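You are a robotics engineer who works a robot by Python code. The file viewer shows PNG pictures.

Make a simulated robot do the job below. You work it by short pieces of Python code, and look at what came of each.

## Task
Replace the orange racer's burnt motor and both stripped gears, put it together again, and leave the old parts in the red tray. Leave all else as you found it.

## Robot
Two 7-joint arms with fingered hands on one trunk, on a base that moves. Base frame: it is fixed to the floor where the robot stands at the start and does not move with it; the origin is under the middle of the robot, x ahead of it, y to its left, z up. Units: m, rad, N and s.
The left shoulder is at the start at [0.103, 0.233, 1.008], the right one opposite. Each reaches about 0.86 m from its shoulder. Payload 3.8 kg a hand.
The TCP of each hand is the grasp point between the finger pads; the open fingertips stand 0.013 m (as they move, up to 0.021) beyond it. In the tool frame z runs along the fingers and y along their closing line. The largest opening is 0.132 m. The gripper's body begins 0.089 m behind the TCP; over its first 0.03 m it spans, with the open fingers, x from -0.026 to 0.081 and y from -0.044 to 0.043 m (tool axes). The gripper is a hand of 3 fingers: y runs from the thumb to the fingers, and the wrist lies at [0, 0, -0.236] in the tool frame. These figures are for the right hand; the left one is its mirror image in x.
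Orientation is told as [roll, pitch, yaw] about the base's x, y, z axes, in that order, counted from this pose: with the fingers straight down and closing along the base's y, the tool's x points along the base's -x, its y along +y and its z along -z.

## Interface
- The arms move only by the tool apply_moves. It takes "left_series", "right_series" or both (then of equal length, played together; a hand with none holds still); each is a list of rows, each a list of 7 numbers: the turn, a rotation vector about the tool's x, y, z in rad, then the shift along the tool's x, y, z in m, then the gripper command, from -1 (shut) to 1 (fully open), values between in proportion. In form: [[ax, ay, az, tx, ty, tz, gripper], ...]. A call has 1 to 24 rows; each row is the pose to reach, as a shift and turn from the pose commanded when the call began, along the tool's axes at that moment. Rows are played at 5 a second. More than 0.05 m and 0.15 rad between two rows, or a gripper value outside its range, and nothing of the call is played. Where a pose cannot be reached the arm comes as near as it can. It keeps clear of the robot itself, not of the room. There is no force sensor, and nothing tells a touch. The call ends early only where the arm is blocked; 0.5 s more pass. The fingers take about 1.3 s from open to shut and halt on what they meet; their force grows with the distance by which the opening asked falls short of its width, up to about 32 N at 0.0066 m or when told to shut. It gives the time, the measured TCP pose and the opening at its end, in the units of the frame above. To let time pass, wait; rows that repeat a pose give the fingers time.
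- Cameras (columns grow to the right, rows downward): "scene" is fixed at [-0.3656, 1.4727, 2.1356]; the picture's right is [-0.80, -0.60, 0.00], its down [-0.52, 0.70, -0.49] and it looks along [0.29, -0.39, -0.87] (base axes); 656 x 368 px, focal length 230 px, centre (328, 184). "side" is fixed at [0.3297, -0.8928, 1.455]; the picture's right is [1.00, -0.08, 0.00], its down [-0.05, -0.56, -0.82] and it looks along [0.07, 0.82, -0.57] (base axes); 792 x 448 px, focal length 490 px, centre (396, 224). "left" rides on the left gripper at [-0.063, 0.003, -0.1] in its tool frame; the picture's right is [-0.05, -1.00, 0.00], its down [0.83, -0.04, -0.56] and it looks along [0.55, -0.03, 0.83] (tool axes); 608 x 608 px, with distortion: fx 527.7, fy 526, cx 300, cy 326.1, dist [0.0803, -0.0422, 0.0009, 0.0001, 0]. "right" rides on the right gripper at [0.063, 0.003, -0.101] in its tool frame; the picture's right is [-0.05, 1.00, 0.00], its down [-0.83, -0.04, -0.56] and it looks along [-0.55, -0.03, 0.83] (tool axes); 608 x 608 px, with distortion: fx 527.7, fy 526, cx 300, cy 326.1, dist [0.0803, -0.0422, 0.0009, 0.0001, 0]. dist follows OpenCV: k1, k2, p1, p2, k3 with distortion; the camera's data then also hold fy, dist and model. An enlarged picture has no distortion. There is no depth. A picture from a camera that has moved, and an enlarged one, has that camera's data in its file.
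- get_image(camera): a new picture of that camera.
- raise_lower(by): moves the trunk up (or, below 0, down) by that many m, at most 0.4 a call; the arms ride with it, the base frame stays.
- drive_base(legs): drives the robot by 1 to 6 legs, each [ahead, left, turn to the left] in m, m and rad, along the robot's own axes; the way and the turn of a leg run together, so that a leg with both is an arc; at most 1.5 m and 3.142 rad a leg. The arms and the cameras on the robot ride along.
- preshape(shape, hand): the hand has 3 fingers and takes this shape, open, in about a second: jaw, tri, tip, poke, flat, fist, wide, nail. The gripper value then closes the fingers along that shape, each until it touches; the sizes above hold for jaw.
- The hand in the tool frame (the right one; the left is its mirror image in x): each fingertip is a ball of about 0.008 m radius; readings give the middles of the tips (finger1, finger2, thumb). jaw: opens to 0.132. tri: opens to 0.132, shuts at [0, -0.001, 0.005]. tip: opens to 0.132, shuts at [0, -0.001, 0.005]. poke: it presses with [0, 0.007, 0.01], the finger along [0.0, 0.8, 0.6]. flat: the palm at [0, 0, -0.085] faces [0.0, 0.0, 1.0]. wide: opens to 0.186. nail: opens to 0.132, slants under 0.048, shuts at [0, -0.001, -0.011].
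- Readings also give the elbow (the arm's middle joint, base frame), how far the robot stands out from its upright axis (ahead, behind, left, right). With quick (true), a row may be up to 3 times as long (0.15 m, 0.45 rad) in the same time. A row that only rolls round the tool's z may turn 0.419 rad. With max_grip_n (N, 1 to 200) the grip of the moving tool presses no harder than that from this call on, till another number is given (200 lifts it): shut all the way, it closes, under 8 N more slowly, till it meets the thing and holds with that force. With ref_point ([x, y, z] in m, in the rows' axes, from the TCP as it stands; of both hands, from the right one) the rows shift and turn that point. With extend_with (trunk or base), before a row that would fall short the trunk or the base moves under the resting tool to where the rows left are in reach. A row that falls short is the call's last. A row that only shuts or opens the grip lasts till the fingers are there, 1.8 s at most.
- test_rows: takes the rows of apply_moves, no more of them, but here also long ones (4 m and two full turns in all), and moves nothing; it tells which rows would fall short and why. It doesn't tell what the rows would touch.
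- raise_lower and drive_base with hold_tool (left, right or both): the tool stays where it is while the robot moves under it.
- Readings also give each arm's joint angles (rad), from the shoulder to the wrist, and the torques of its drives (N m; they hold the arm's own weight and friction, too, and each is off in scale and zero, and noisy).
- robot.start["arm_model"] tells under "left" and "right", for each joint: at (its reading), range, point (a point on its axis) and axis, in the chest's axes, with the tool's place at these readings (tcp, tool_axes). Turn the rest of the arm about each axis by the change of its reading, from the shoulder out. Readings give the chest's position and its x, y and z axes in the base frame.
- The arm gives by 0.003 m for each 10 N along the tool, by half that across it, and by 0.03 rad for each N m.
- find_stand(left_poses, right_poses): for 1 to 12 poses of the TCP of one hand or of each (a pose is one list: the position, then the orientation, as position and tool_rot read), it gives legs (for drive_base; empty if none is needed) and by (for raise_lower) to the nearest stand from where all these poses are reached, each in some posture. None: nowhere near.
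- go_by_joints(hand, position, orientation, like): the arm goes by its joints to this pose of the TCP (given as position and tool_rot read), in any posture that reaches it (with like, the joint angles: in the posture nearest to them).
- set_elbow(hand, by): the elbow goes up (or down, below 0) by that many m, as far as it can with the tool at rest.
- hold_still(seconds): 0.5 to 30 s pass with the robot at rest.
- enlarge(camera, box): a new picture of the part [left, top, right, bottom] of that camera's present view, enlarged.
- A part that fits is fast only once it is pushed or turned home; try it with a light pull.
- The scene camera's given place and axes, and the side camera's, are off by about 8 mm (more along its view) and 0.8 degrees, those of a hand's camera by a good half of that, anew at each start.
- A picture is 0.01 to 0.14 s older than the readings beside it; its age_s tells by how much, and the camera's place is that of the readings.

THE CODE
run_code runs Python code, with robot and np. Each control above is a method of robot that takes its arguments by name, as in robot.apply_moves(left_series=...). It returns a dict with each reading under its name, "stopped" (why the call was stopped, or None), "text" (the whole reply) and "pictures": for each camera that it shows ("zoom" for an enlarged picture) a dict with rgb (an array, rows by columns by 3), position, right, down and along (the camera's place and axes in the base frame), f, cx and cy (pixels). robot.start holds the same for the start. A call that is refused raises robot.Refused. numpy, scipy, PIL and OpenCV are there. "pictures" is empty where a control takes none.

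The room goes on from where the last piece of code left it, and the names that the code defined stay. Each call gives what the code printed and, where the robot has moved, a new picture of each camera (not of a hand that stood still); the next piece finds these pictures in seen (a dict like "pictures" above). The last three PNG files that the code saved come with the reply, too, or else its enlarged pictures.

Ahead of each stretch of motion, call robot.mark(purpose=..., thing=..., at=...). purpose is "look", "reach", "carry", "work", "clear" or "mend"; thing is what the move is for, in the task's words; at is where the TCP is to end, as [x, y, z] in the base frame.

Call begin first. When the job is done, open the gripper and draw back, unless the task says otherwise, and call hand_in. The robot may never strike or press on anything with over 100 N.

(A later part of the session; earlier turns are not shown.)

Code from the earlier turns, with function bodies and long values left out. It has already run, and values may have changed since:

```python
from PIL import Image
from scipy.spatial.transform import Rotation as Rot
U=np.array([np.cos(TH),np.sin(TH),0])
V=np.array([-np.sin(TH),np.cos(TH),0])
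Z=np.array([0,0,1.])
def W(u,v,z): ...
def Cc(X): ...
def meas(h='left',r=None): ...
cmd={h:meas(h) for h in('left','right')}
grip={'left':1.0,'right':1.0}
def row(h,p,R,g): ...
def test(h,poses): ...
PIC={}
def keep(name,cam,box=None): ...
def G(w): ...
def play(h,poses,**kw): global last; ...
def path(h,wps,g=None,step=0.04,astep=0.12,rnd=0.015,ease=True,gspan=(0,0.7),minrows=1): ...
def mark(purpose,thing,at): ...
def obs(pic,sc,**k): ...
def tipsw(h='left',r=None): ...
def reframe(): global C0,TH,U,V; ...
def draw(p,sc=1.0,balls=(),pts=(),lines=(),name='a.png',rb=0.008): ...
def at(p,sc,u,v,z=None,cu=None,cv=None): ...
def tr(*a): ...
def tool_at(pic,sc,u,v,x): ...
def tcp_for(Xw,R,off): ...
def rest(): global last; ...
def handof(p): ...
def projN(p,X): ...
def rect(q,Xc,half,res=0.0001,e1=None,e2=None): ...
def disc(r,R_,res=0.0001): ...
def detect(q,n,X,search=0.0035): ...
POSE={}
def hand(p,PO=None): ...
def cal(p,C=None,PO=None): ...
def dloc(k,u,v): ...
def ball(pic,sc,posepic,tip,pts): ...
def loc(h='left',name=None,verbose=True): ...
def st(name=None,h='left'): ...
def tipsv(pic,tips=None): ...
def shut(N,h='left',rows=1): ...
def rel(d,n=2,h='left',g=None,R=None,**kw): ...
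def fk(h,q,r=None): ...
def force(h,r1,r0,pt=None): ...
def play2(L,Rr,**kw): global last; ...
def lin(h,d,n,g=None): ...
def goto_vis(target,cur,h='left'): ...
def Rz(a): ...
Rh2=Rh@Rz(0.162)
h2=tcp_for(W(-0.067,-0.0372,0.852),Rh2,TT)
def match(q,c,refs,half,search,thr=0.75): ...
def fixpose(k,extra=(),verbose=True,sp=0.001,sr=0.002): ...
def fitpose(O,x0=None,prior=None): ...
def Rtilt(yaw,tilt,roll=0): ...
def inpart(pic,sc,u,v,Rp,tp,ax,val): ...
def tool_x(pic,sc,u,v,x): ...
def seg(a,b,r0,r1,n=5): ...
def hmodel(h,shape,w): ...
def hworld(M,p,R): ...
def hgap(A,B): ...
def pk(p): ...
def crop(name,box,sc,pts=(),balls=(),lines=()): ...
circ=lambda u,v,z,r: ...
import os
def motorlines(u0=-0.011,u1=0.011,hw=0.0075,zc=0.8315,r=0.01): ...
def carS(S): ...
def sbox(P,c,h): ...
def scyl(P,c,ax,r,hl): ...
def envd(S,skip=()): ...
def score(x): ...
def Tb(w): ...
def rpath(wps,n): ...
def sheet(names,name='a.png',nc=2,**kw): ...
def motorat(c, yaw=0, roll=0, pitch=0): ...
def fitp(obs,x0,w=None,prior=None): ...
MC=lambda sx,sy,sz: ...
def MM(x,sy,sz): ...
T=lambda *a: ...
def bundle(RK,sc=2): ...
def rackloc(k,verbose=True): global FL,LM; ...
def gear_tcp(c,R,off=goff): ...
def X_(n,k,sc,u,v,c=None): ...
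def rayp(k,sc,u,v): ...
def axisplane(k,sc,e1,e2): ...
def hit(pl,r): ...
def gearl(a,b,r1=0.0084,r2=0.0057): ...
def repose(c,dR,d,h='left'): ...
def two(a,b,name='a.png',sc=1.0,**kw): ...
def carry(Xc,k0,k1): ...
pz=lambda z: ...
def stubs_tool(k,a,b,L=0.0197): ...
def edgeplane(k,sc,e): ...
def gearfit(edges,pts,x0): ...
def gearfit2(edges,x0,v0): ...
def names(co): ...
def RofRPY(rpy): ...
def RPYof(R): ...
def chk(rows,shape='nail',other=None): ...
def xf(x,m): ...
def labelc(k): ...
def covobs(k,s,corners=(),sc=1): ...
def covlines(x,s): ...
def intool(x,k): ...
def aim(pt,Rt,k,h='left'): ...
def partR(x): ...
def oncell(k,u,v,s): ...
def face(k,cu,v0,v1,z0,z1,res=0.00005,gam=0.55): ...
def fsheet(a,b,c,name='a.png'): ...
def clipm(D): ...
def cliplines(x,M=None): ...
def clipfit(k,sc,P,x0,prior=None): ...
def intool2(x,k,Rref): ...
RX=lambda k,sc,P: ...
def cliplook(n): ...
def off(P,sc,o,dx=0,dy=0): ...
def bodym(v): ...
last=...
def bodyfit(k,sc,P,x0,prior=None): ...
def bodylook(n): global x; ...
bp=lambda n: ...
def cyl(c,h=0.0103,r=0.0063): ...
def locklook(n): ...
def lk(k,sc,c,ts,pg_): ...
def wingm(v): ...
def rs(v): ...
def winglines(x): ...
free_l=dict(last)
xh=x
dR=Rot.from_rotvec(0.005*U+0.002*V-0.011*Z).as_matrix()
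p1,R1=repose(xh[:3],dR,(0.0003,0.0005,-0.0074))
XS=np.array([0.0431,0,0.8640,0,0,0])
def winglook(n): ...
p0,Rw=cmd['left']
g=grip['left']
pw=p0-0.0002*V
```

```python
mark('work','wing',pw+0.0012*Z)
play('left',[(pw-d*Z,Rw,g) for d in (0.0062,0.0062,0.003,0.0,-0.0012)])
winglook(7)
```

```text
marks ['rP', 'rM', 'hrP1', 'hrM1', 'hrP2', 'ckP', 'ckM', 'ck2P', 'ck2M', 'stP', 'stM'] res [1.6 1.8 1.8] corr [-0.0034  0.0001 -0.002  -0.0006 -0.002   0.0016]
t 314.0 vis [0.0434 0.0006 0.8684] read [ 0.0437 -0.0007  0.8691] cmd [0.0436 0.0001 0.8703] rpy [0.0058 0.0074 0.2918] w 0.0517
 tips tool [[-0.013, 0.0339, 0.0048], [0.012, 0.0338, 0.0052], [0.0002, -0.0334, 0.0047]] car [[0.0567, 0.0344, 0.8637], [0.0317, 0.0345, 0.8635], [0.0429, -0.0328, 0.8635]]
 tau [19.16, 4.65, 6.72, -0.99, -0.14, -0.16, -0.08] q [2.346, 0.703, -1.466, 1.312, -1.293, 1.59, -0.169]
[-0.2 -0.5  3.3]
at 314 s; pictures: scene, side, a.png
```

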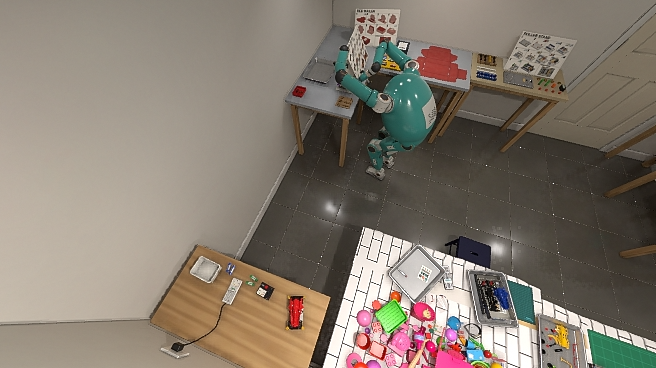

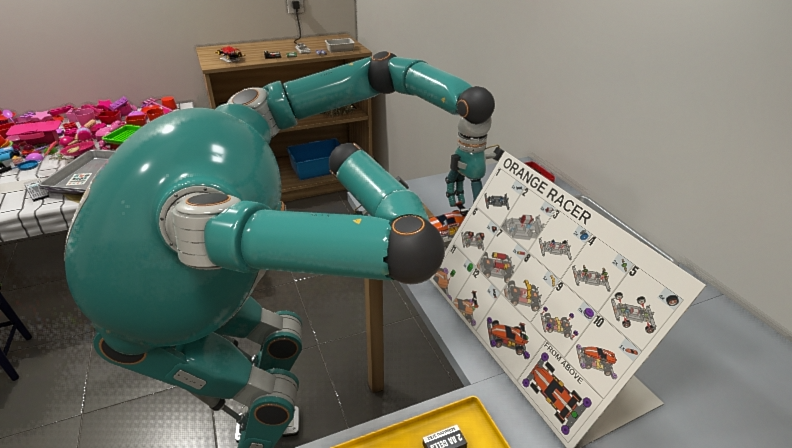

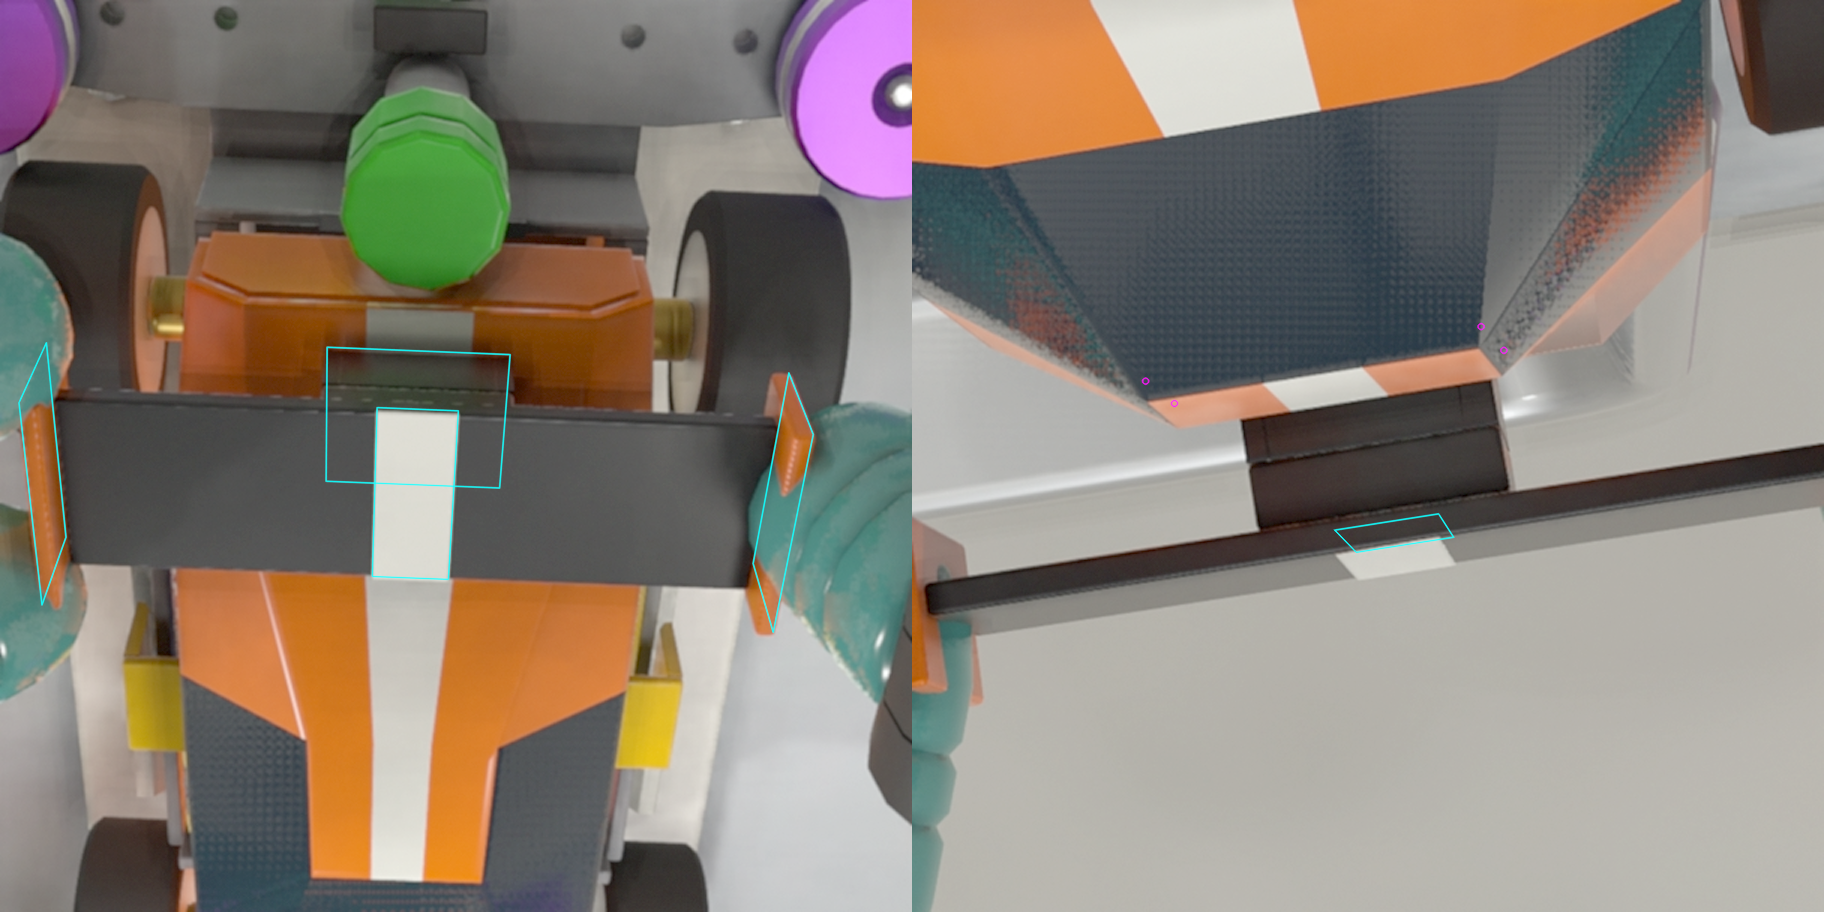

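```python
print(Rh2, Cc(h2), RPYof(Rh2))
print({k:last[k] for k in last if 'elbow' in k or 'chest' in k or 'joint angles' in k})
print([ (j['range']) for j in robot.start['arm_model']['right']['joints']] if 'joints' in robot.start['arm_model']['right'] else robot.start['arm_model']['right'].keys())
print('right tool z in car', [Rh2[:,2]@U,Rh2[:,2]@V,Rh2[2,2]])
```

```text
[[-0.7688 -0.1741  0.6154]
 [-0.0692  0.9792  0.1906]
 [-0.6358  0.1039 -0.7648]] [-0.0648 -0.0003  0.8588] [ 0.135  -0.689   0.0898]
{'left_joint angles': [2.346, 0.703, -1.466, 1.312, -1.293, 1.59, -0.169], 'left_elbow': [0.4134, 0.2623, 1.094], 'right_joint angles': [2.087, 0.934, -1.274, 2.419, 0.967, -1.595, 0.246], 'right_elbow': [0.4021, -0.354, 1.0364], 'chest position': [0.0532, 0.0002, 1.0019], 'chest axes': [[0.8438, 0.0, -0.5367], [0.0, 1.0, 0.0], [0.5367, 0.0, 0.8438]]}
dict_keys(['at', 'range', 'point', 'axis', 'slides', 'tcp', 'tool_axes'])
right tool z in car [np.float64(0.6442176872376908), np.float64(8.49809352145512e-18), np.float64(-0.7648421872844882)]
at 314 s; pictures: none, as the robot has not moved
```

```python
print(robot.start['arm_model']['right']['range'])
pr,Rr_=cmd['right']
sv={h:cmd[h] for h in cmd}
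for du,dv,dz in ((-0.04,0,0.075),(-0.06,0,0.07),(-0.03,0,0.09),(-0.06,-0.0,0.09)):
    q=pr+du*U+dv*V+dz*Z
    print(du,dv,dz,test('right',[(pr+0.035*Z,Rr_),(q,Rr_)])[:300])
for du,dv,dz in ((0,0.03,0.09),(-0.0,0.06,0.09),(0,0,0.1)):
    q=pw+du*U+dv*V+dz*Z
    print(du,dv,dz,test('left',[(pw+0.035*Z,Rw),(q,Rw)])[:300])
Lr=path('left',[(pw+0.04*Z,None),(pw+0.05*V+0.10*Z,None)],step=0.03,g=G(0.068),gspan=(-1,0))
Rrr=path('right',[(pr+0.035*Z,None),(pr-0.05*U+0.08*Z,None)],step=0.03)
n=max(len(Lr),len(Rrr)); print(len(Lr),len(Rrr))
for i in range(n):
    a=Lr[min(i,len(Lr)-1)]; b=Rrr[min(i,len(Rrr)-1)]
    SA=hworld(hmodel('left','jaw',(a[2]+1)*0.066),a[0],a[1]); SB=hworld(hmodel('right','jaw',(b[2]+1)*0.066),b[0],b[1])
    print(Cc(a[0]),Cc(b[0]),hgap(SA,SB)[0],round(envd(SA)['sign'].min(),3),round(envd(SB)['sign'].min(),3))
SB=hworld(hmodel('right','jaw',0.132),*Rrr[-1][:2]); SA=hworld(hmodel('left','jaw',0.132),*Lr[-1][:2]); print('full open',envd(SB)['sign'].min(),envd(SA)['sign'].min(),hgap(SA,SB))
```

```text
[[-1.15192, 2.96706], [-0.40143, 2.56563], [-2.56563, 2.56563], [0.03491, 2.51327], [-2.86234, 2.86234], [-2.00713, 2.00713], [-3.00197, 3.00197]]
-0.04 0 0.075 every row is in reach
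right fingertips at the last pose, as now bent (base frame): [[0.415, 0.003, 0.914], [0.433, 0.005, 0.93], [0.436, -0.068, 0.915]]
-0.06 0 0.07 right hand would fall short: row 2 (row 2: joint 4 at its end (1 is at the shoulder); short by 0.019 m and 0.0 rad; the last pose is in reach with the trunk moved by -0.05 m; with extend_with the robot looks for a place from which the rows are in reach)
right fingertips at the last pose, as now bent
-0.03 0 0.09 every row is in reach
right fingertips at the last pose, as now bent (base frame): [[0.424, 0.006, 0.929], [0.443, 0.008, 0.945], [0.445, -0.065, 0.93]]
-0.06 -0.0 0.09 every row is in reach
right fingertips at the last pose, as now bent (base frame): [[0.395, -0.003, 0.929], [0.414, -0.001, 0.945], [0.417, -0.074, 0.93]]
0 0.03 0.09 every row is in reach
left fingertips at the last pose, as now bent (base frame): [[0.562, 0.075, 0.954], [0.539, 0.068, 0.954], [0.569, 0.007, 0.955]]
-0.0 0.06 0.09 every row is in reach
left fingertips at the last pose, as now bent (base frame): [[0.553, 0.104, 0.954], [0.53, 0.097, 0.954], [0.561, 0.035, 0.955]]
0 0 0.1 every row is in reach
left fingertips at the last pose, as now bent (base frame): [[0.57, 0.047, 0.964], [0.547, 0.04, 0.964], [0.578, -0.022, 0.965]]
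6 5
[0.0436 0.0001 0.8798] [-0.0648 -0.0003  0.8582] 0.0655 0.038 0.042
[0.0436 0.0011 0.9035] [-0.0689 -0.0003  0.8824] 0.0696 0.03 0.052
[0.0436 0.0127 0.9243] [-0.0865 -0.0003  0.9008] 0.0891 0.032 0.068
[0.0436 0.0287 0.9434] [-0.106  -0.0003  0.9183] 0.1119 0.042 0.088
[0.0436 0.044  0.9618] [-0.1148 -0.0003  0.9263] 0.1267 0.056 0.097
[0.0436 0.0501 0.9691] [-0.1148 -0.0003  0.9263] 0.1299 0.061 0.097
full open 0.08623863775319704 0.03751292937371613 (0.1234, 0, 14)
at 314 s; pictures: scene, side
```

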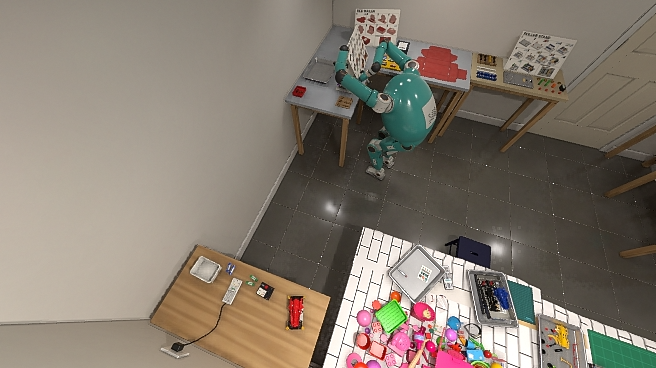

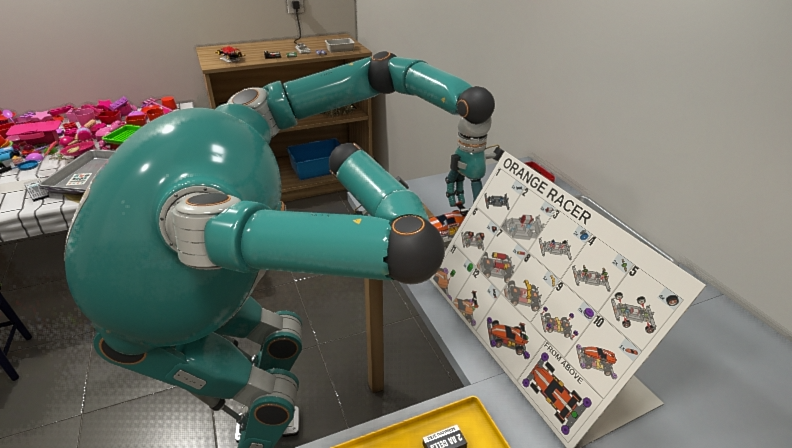

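```python
pe=pw-0.0015*Z
mark('clear','wing',pw+0.05*V+0.10*Z)
play('left',[(pe,Rw,g),(pe,Rw,G(0.068))])
winglook(8)
```

```text
marks ['rP', 'rM', 'hrP1', 'hrM1', 'ckP', 'ckM', 'ck2P', 'ck2M', 'stP', 'stM'] res [0.6 0.7 1.2] corr [ 0.0002 -0.     -0.005  -0.002  -0.      0.0004]
t 315.3 vis [0.0427 0.0008 0.8685] read [ 0.042  -0.0006  0.8684] cmd [0.0436 0.0001 0.8676] rpy [0.0085 0.0028 0.2944] w 0.0676
 tips tool [[-0.0114, 0.0419, 0.0044], [0.0121, 0.0422, 0.0048], [-0.0001, -0.0435, 0.0034]] car [[0.0544, 0.0427, 0.8644], [0.0309, 0.0431, 0.8641], [0.0425, -0.0426, 0.8647]]
 tau [17.42, 4.41, 5.82, -1.37, -0.04, 0.04, -0.08] q [2.342, 0.705, -1.468, 1.316, -1.295, 1.587, -0.168]
[-0.6  0.3  0.9]
at 315 s; pictures: scene, left, side, a.png
```

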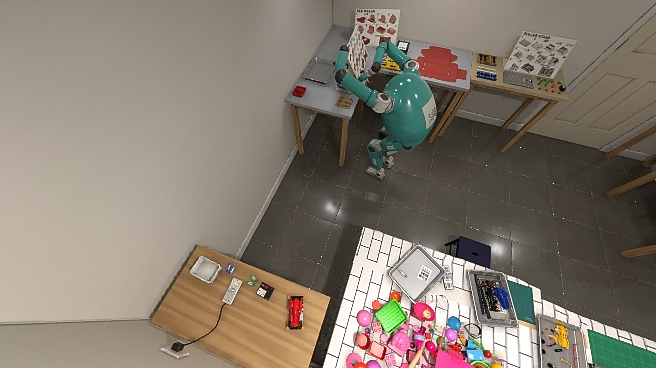

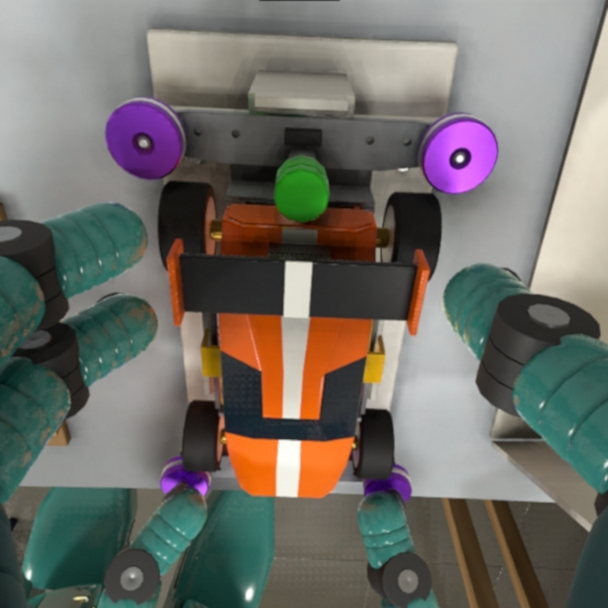

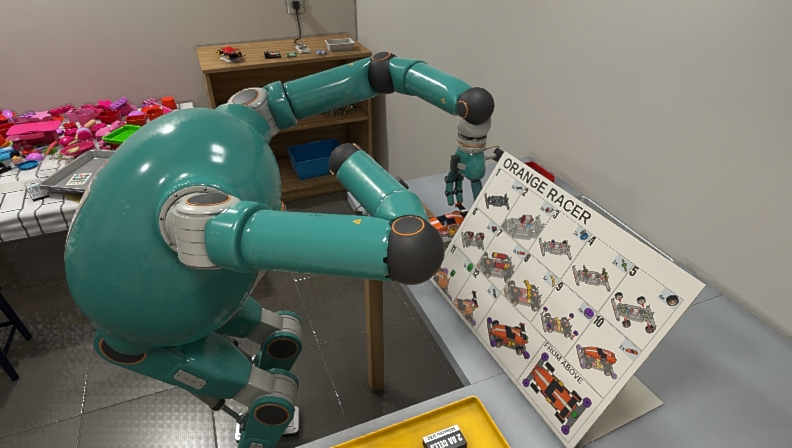

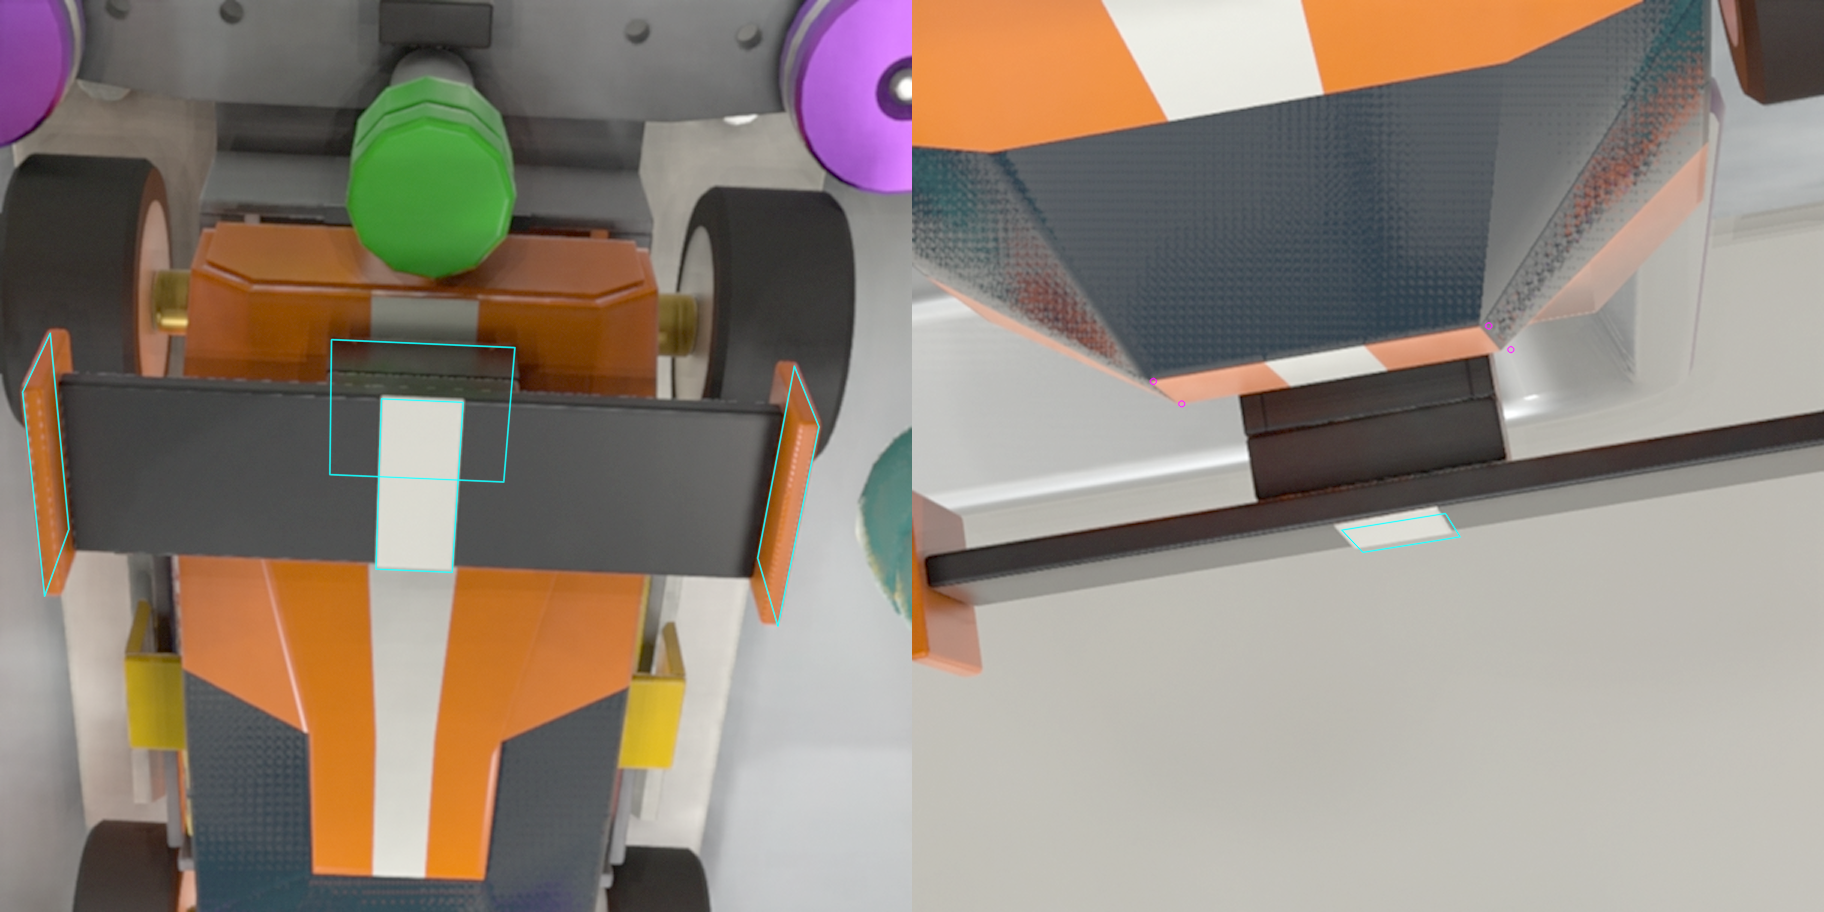

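```python
qL=pw+0.06*V+0.11*Z; qR=pr-0.045*U+0.095*Z
Lr=path('left',[(pw+0.04*Z,None),(qL,None)],step=0.028,g=1,gspan=(0.45,1.0),minrows=7)
Rrr=path('right',[(pr+0.04*Z,None),(qR,None)],step=0.028,g=1,gspan=(0.45,1.0),minrows=len(Lr))
ok=True
for a,b in zip(Lr,Rrr):
    SA=hworld(hmodel('left','jaw',(a[2]+1)*0.066),a[0],a[1]); SB=hworld(hmodel('right','jaw',(b[2]+1)*0.066),b[0],b[1])
    c=(hgap(SA,SB)[0],round(envd(SA)['sign'].min(),3),round(envd(SB)['sign'].min(),3)); print(Cc(a[0]),Cc(b[0]),c); ok&=min(c)>0.015
t1=test('right',[(x[0],x[1]) for x in Rrr]); t2=test('left',[(x[0],x[1]) for x in Lr]); print(t1[:100],t2[:100])
if ok and t1.startswith('every') and t2.startswith('every'):
    mark('clear','orange racer',qL)
    r=play2(Lr,Rrr); print(r['text'][:1500])
```

```text
[0.0436 0.0001 0.8756] [-0.0648 -0.0003  0.8529] (0.0657, np.float64(0.04), np.float64(0.041))
[0.0436 0.0003 0.8979] [-0.0648 -0.0003  0.8713] (0.0663, np.float64(0.032), np.float64(0.046))
[0.0436 0.0088 0.9192] [-0.0692 -0.0003  0.8901] (0.0724, np.float64(0.03), np.float64(0.054))
[0.0436 0.0246 0.9378] [-0.0811 -0.0003  0.9062] (0.0868, np.float64(0.034), np.float64(0.061))
[0.0436 0.0405 0.9563] [-0.094  -0.0003  0.9219] (0.1029, np.float64(0.041), np.float64(0.072))
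[0.0436 0.0549 0.9731] [-0.1057 -0.0003  0.9362] (0.1177, np.float64(0.048), np.float64(0.084))
[0.0436 0.0601 0.9791] [-0.1098 -0.0003  0.9413] (0.1219, np.float64(0.047), np.float64(0.089))
every row is in reach
right fingertips at the last pose, as now bent (base frame): [[0.41, 0.002, 0. every row is in reach
left fingertips at the last pose, as now bent (base frame): [[0.55, 0.112, 0.9
t: 317.2
left_position: [0.5513, 0.068, 0.9799]
left_tool_rot: [0.009, 0.005, 0.288]
left_grip_width: 0.1235
left_shape: tip
left_fingertips: [[-0.012, 0.0723, 0.0054], [0.0123, 0.0718, 0.005], [-0.0002, -0.0708, 0.0055]]
left_joint angles: [2.477, 0.867, -1.403, 1.353, -1.19, 1.772, -0.22]
left_joint torques: [16.04, 4.28, 5.17, -1.9, 0.0, 0.12, -0.06]
left_elbow: [0.3868, 0.3074, 1.1473]
right_position: [0.4223, -0.0341, 0.9427]
right_tool_rot: [0.133, -0.691, 0.09]
right_grip_width: 0.121
right_shape: jaw
right_fingertips: [[0.013, 0.0709, 0.006], [-0.012, 0.0709, 0.0069], [-0.0009, -0.0724, 0.0057]]
right_joint angles: [2.278, 0.991, -1.08, 2.484, 1.321, -1.691, 0.279]
right_joint torques: [12.14, 0.71, 4.47, -2.76, -0.48, -0.1, 0.09]
right_elbow: [0.3867, -0.3549, 1.1027]
left joints allow a turn about the tool's z of: [2.793, -3.491]
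right joints allow a turn about the tool's z of: [2.793, -3.316]
trunk travel left (down, up): [-0.302, 0.179]
robot x, y, heading: [0.0035, 0.0005, -0.001]
stands out: [0.638, 0.288, 0.373, 0.426]
chest position: [0.0534, 0.0002, 1.0069]
chest axes: [[0.8459, 0.0, -0.5333], [0.0, 1.0, 0.0], [0.5333, 0.0, 0.8459]]
at 317 s; pictures: scene, right, left, side
```

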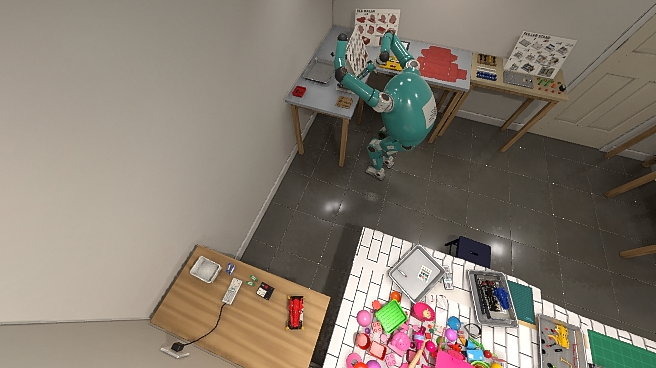

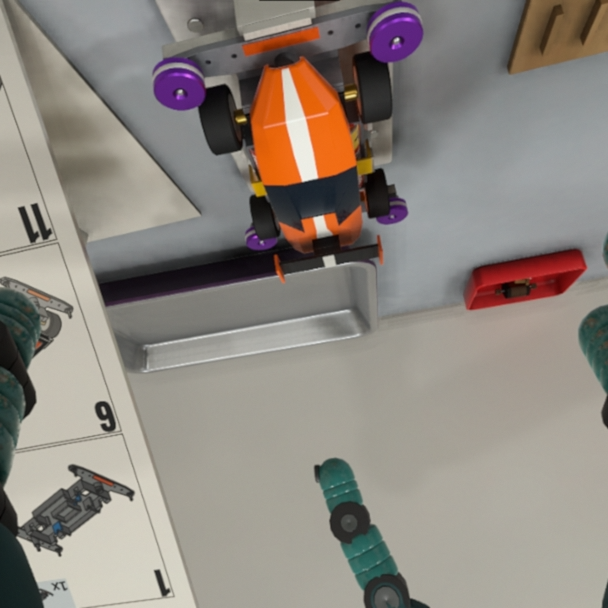

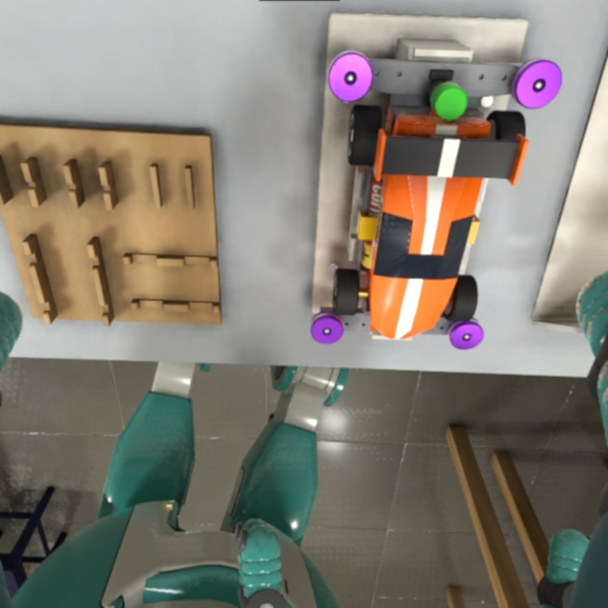

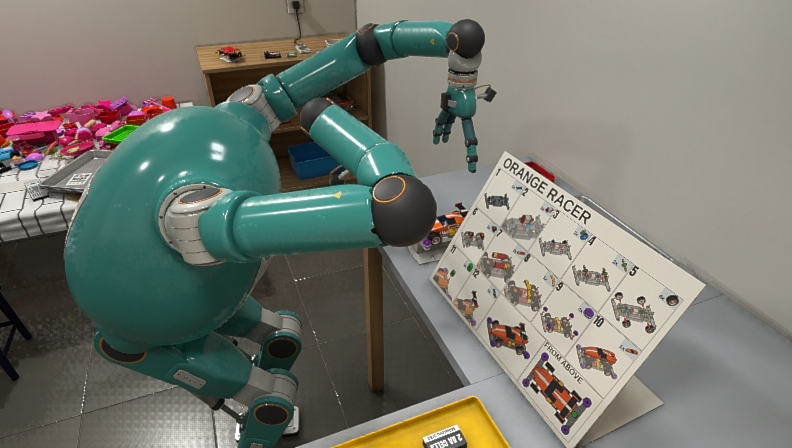

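```python
a=keep('Fcar','left',[290,20,610,360][:2]+[608,360]); b=keep('Fcar2','right',[130,0,440,310]); c=keep('Ftray','right',[455,215,595,355]); d=keep('Ftray2','scene',[280,72,320,112]); e=keep('Fside','side',[395,180,495,280])
def rs(p,h=700):
    im=Image.fromarray(p['rgb']); return np.array(im.resize((int(im.width*h/im.height),h),Image.LANCZOS))
Image.fromarray(np.hstack([rs(a),rs(b),rs(e)])).save('f1.png')
Image.fromarray(np.hstack([rs(c),rs(d)])).save('f2.png')
s0=robot.start['pictures']; s1={k:robot.get_image(camera=k)['pictures'][k] for k in ('scene','side')}
rows=[]
for k in ('scene','side'):
    A=s0[k]['rgb']; Bq=s1[k]['rgb']; D=np.clip(np.abs(A.astype(int)-Bq.astype(int))*3,0,255).astype(np.uint8)
    im=Image.fromarray(np.hstack([A,Bq,D])); rows.append(np.array(im.resize((2100,int(im.height*2100/im.width)))))
Image.fromarray(np.vstack(rows)).save('f3.png')
```

```text
at 317 s; pictures: f2.png
```

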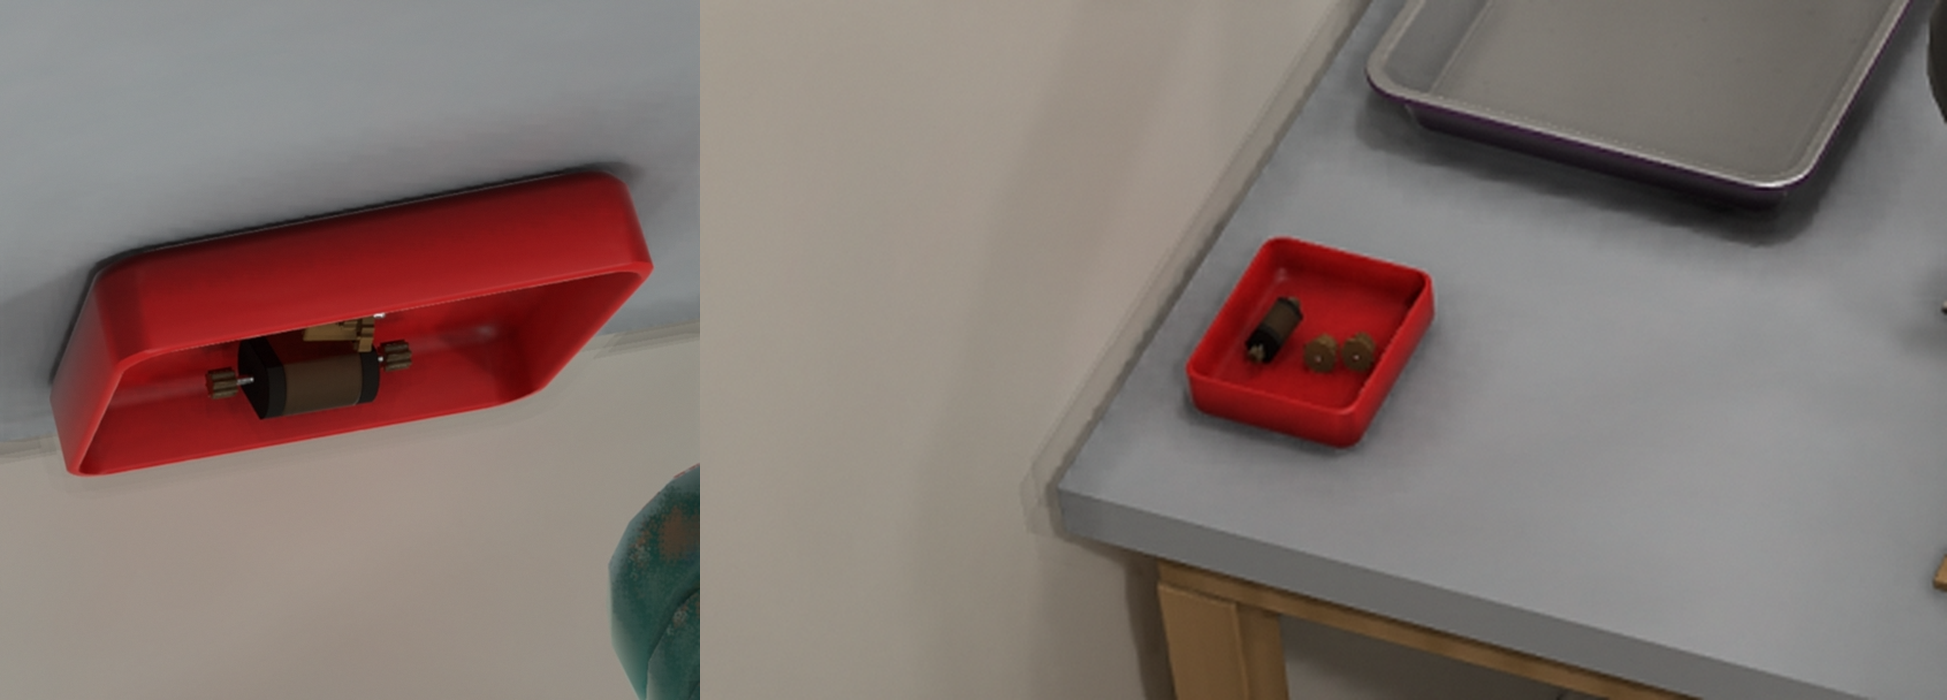

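```python
for n_,o_ in (('f1.png','g1.png'),('f3.png','g3.png')):
    im=Image.open(n_); im.resize((1800,int(im.height*1800/im.width)),Image.LANCZOS).save(o_)
print(os.getcwd())
```

```text
/workdir/runs/start0
at 317 s; pictures: g1.png, g3.png
```

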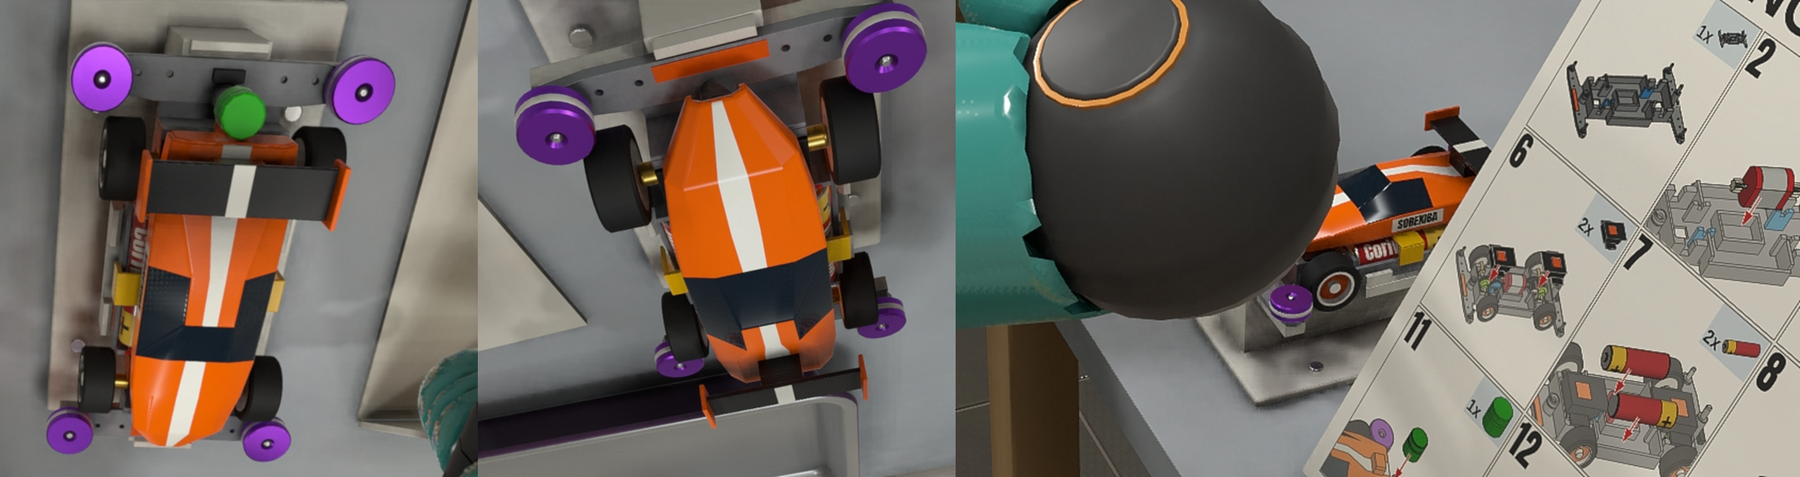

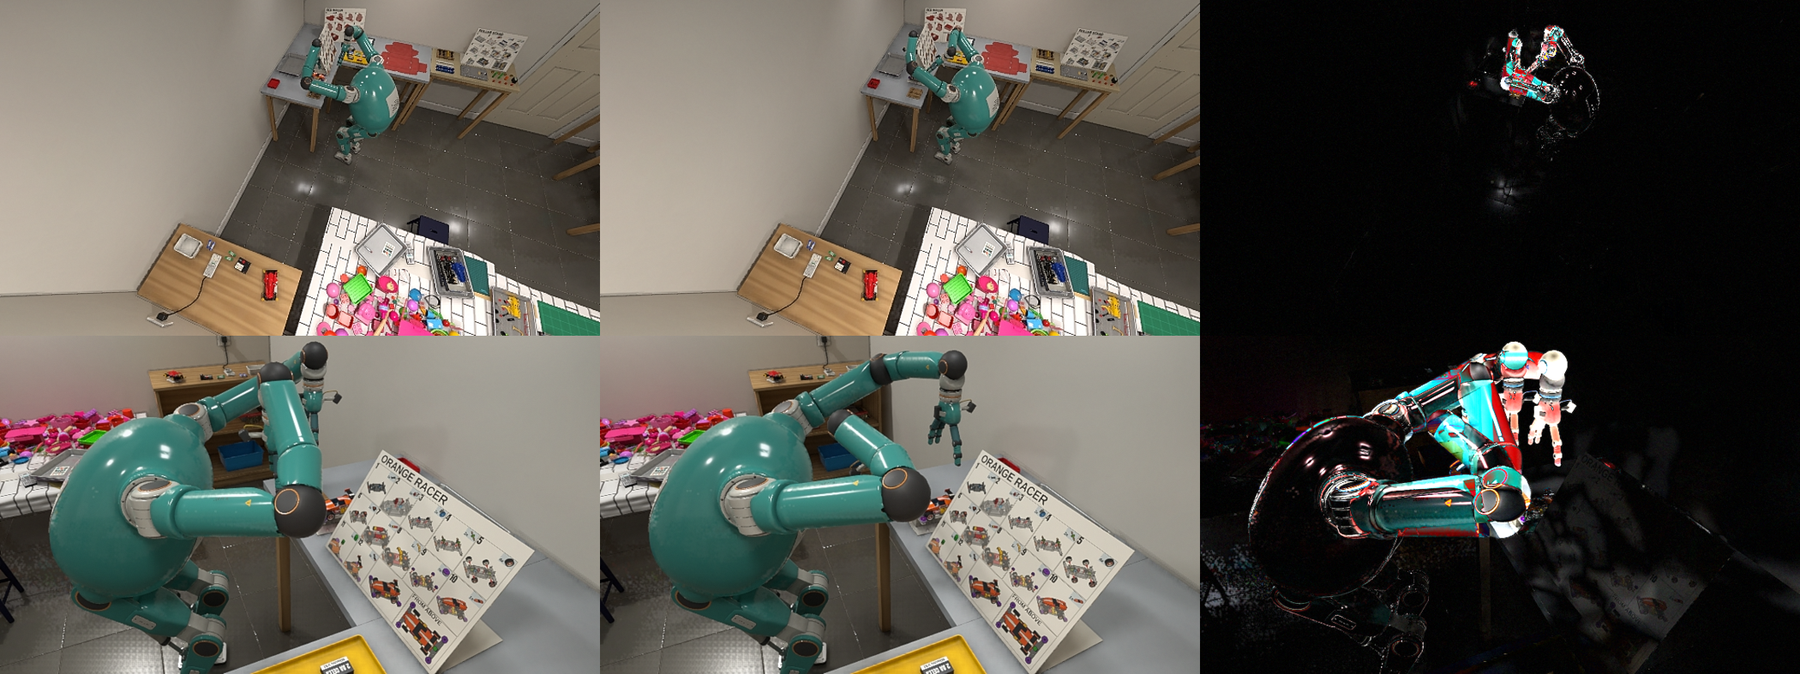

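Request:
hand_in()

```text
Handed in.
```

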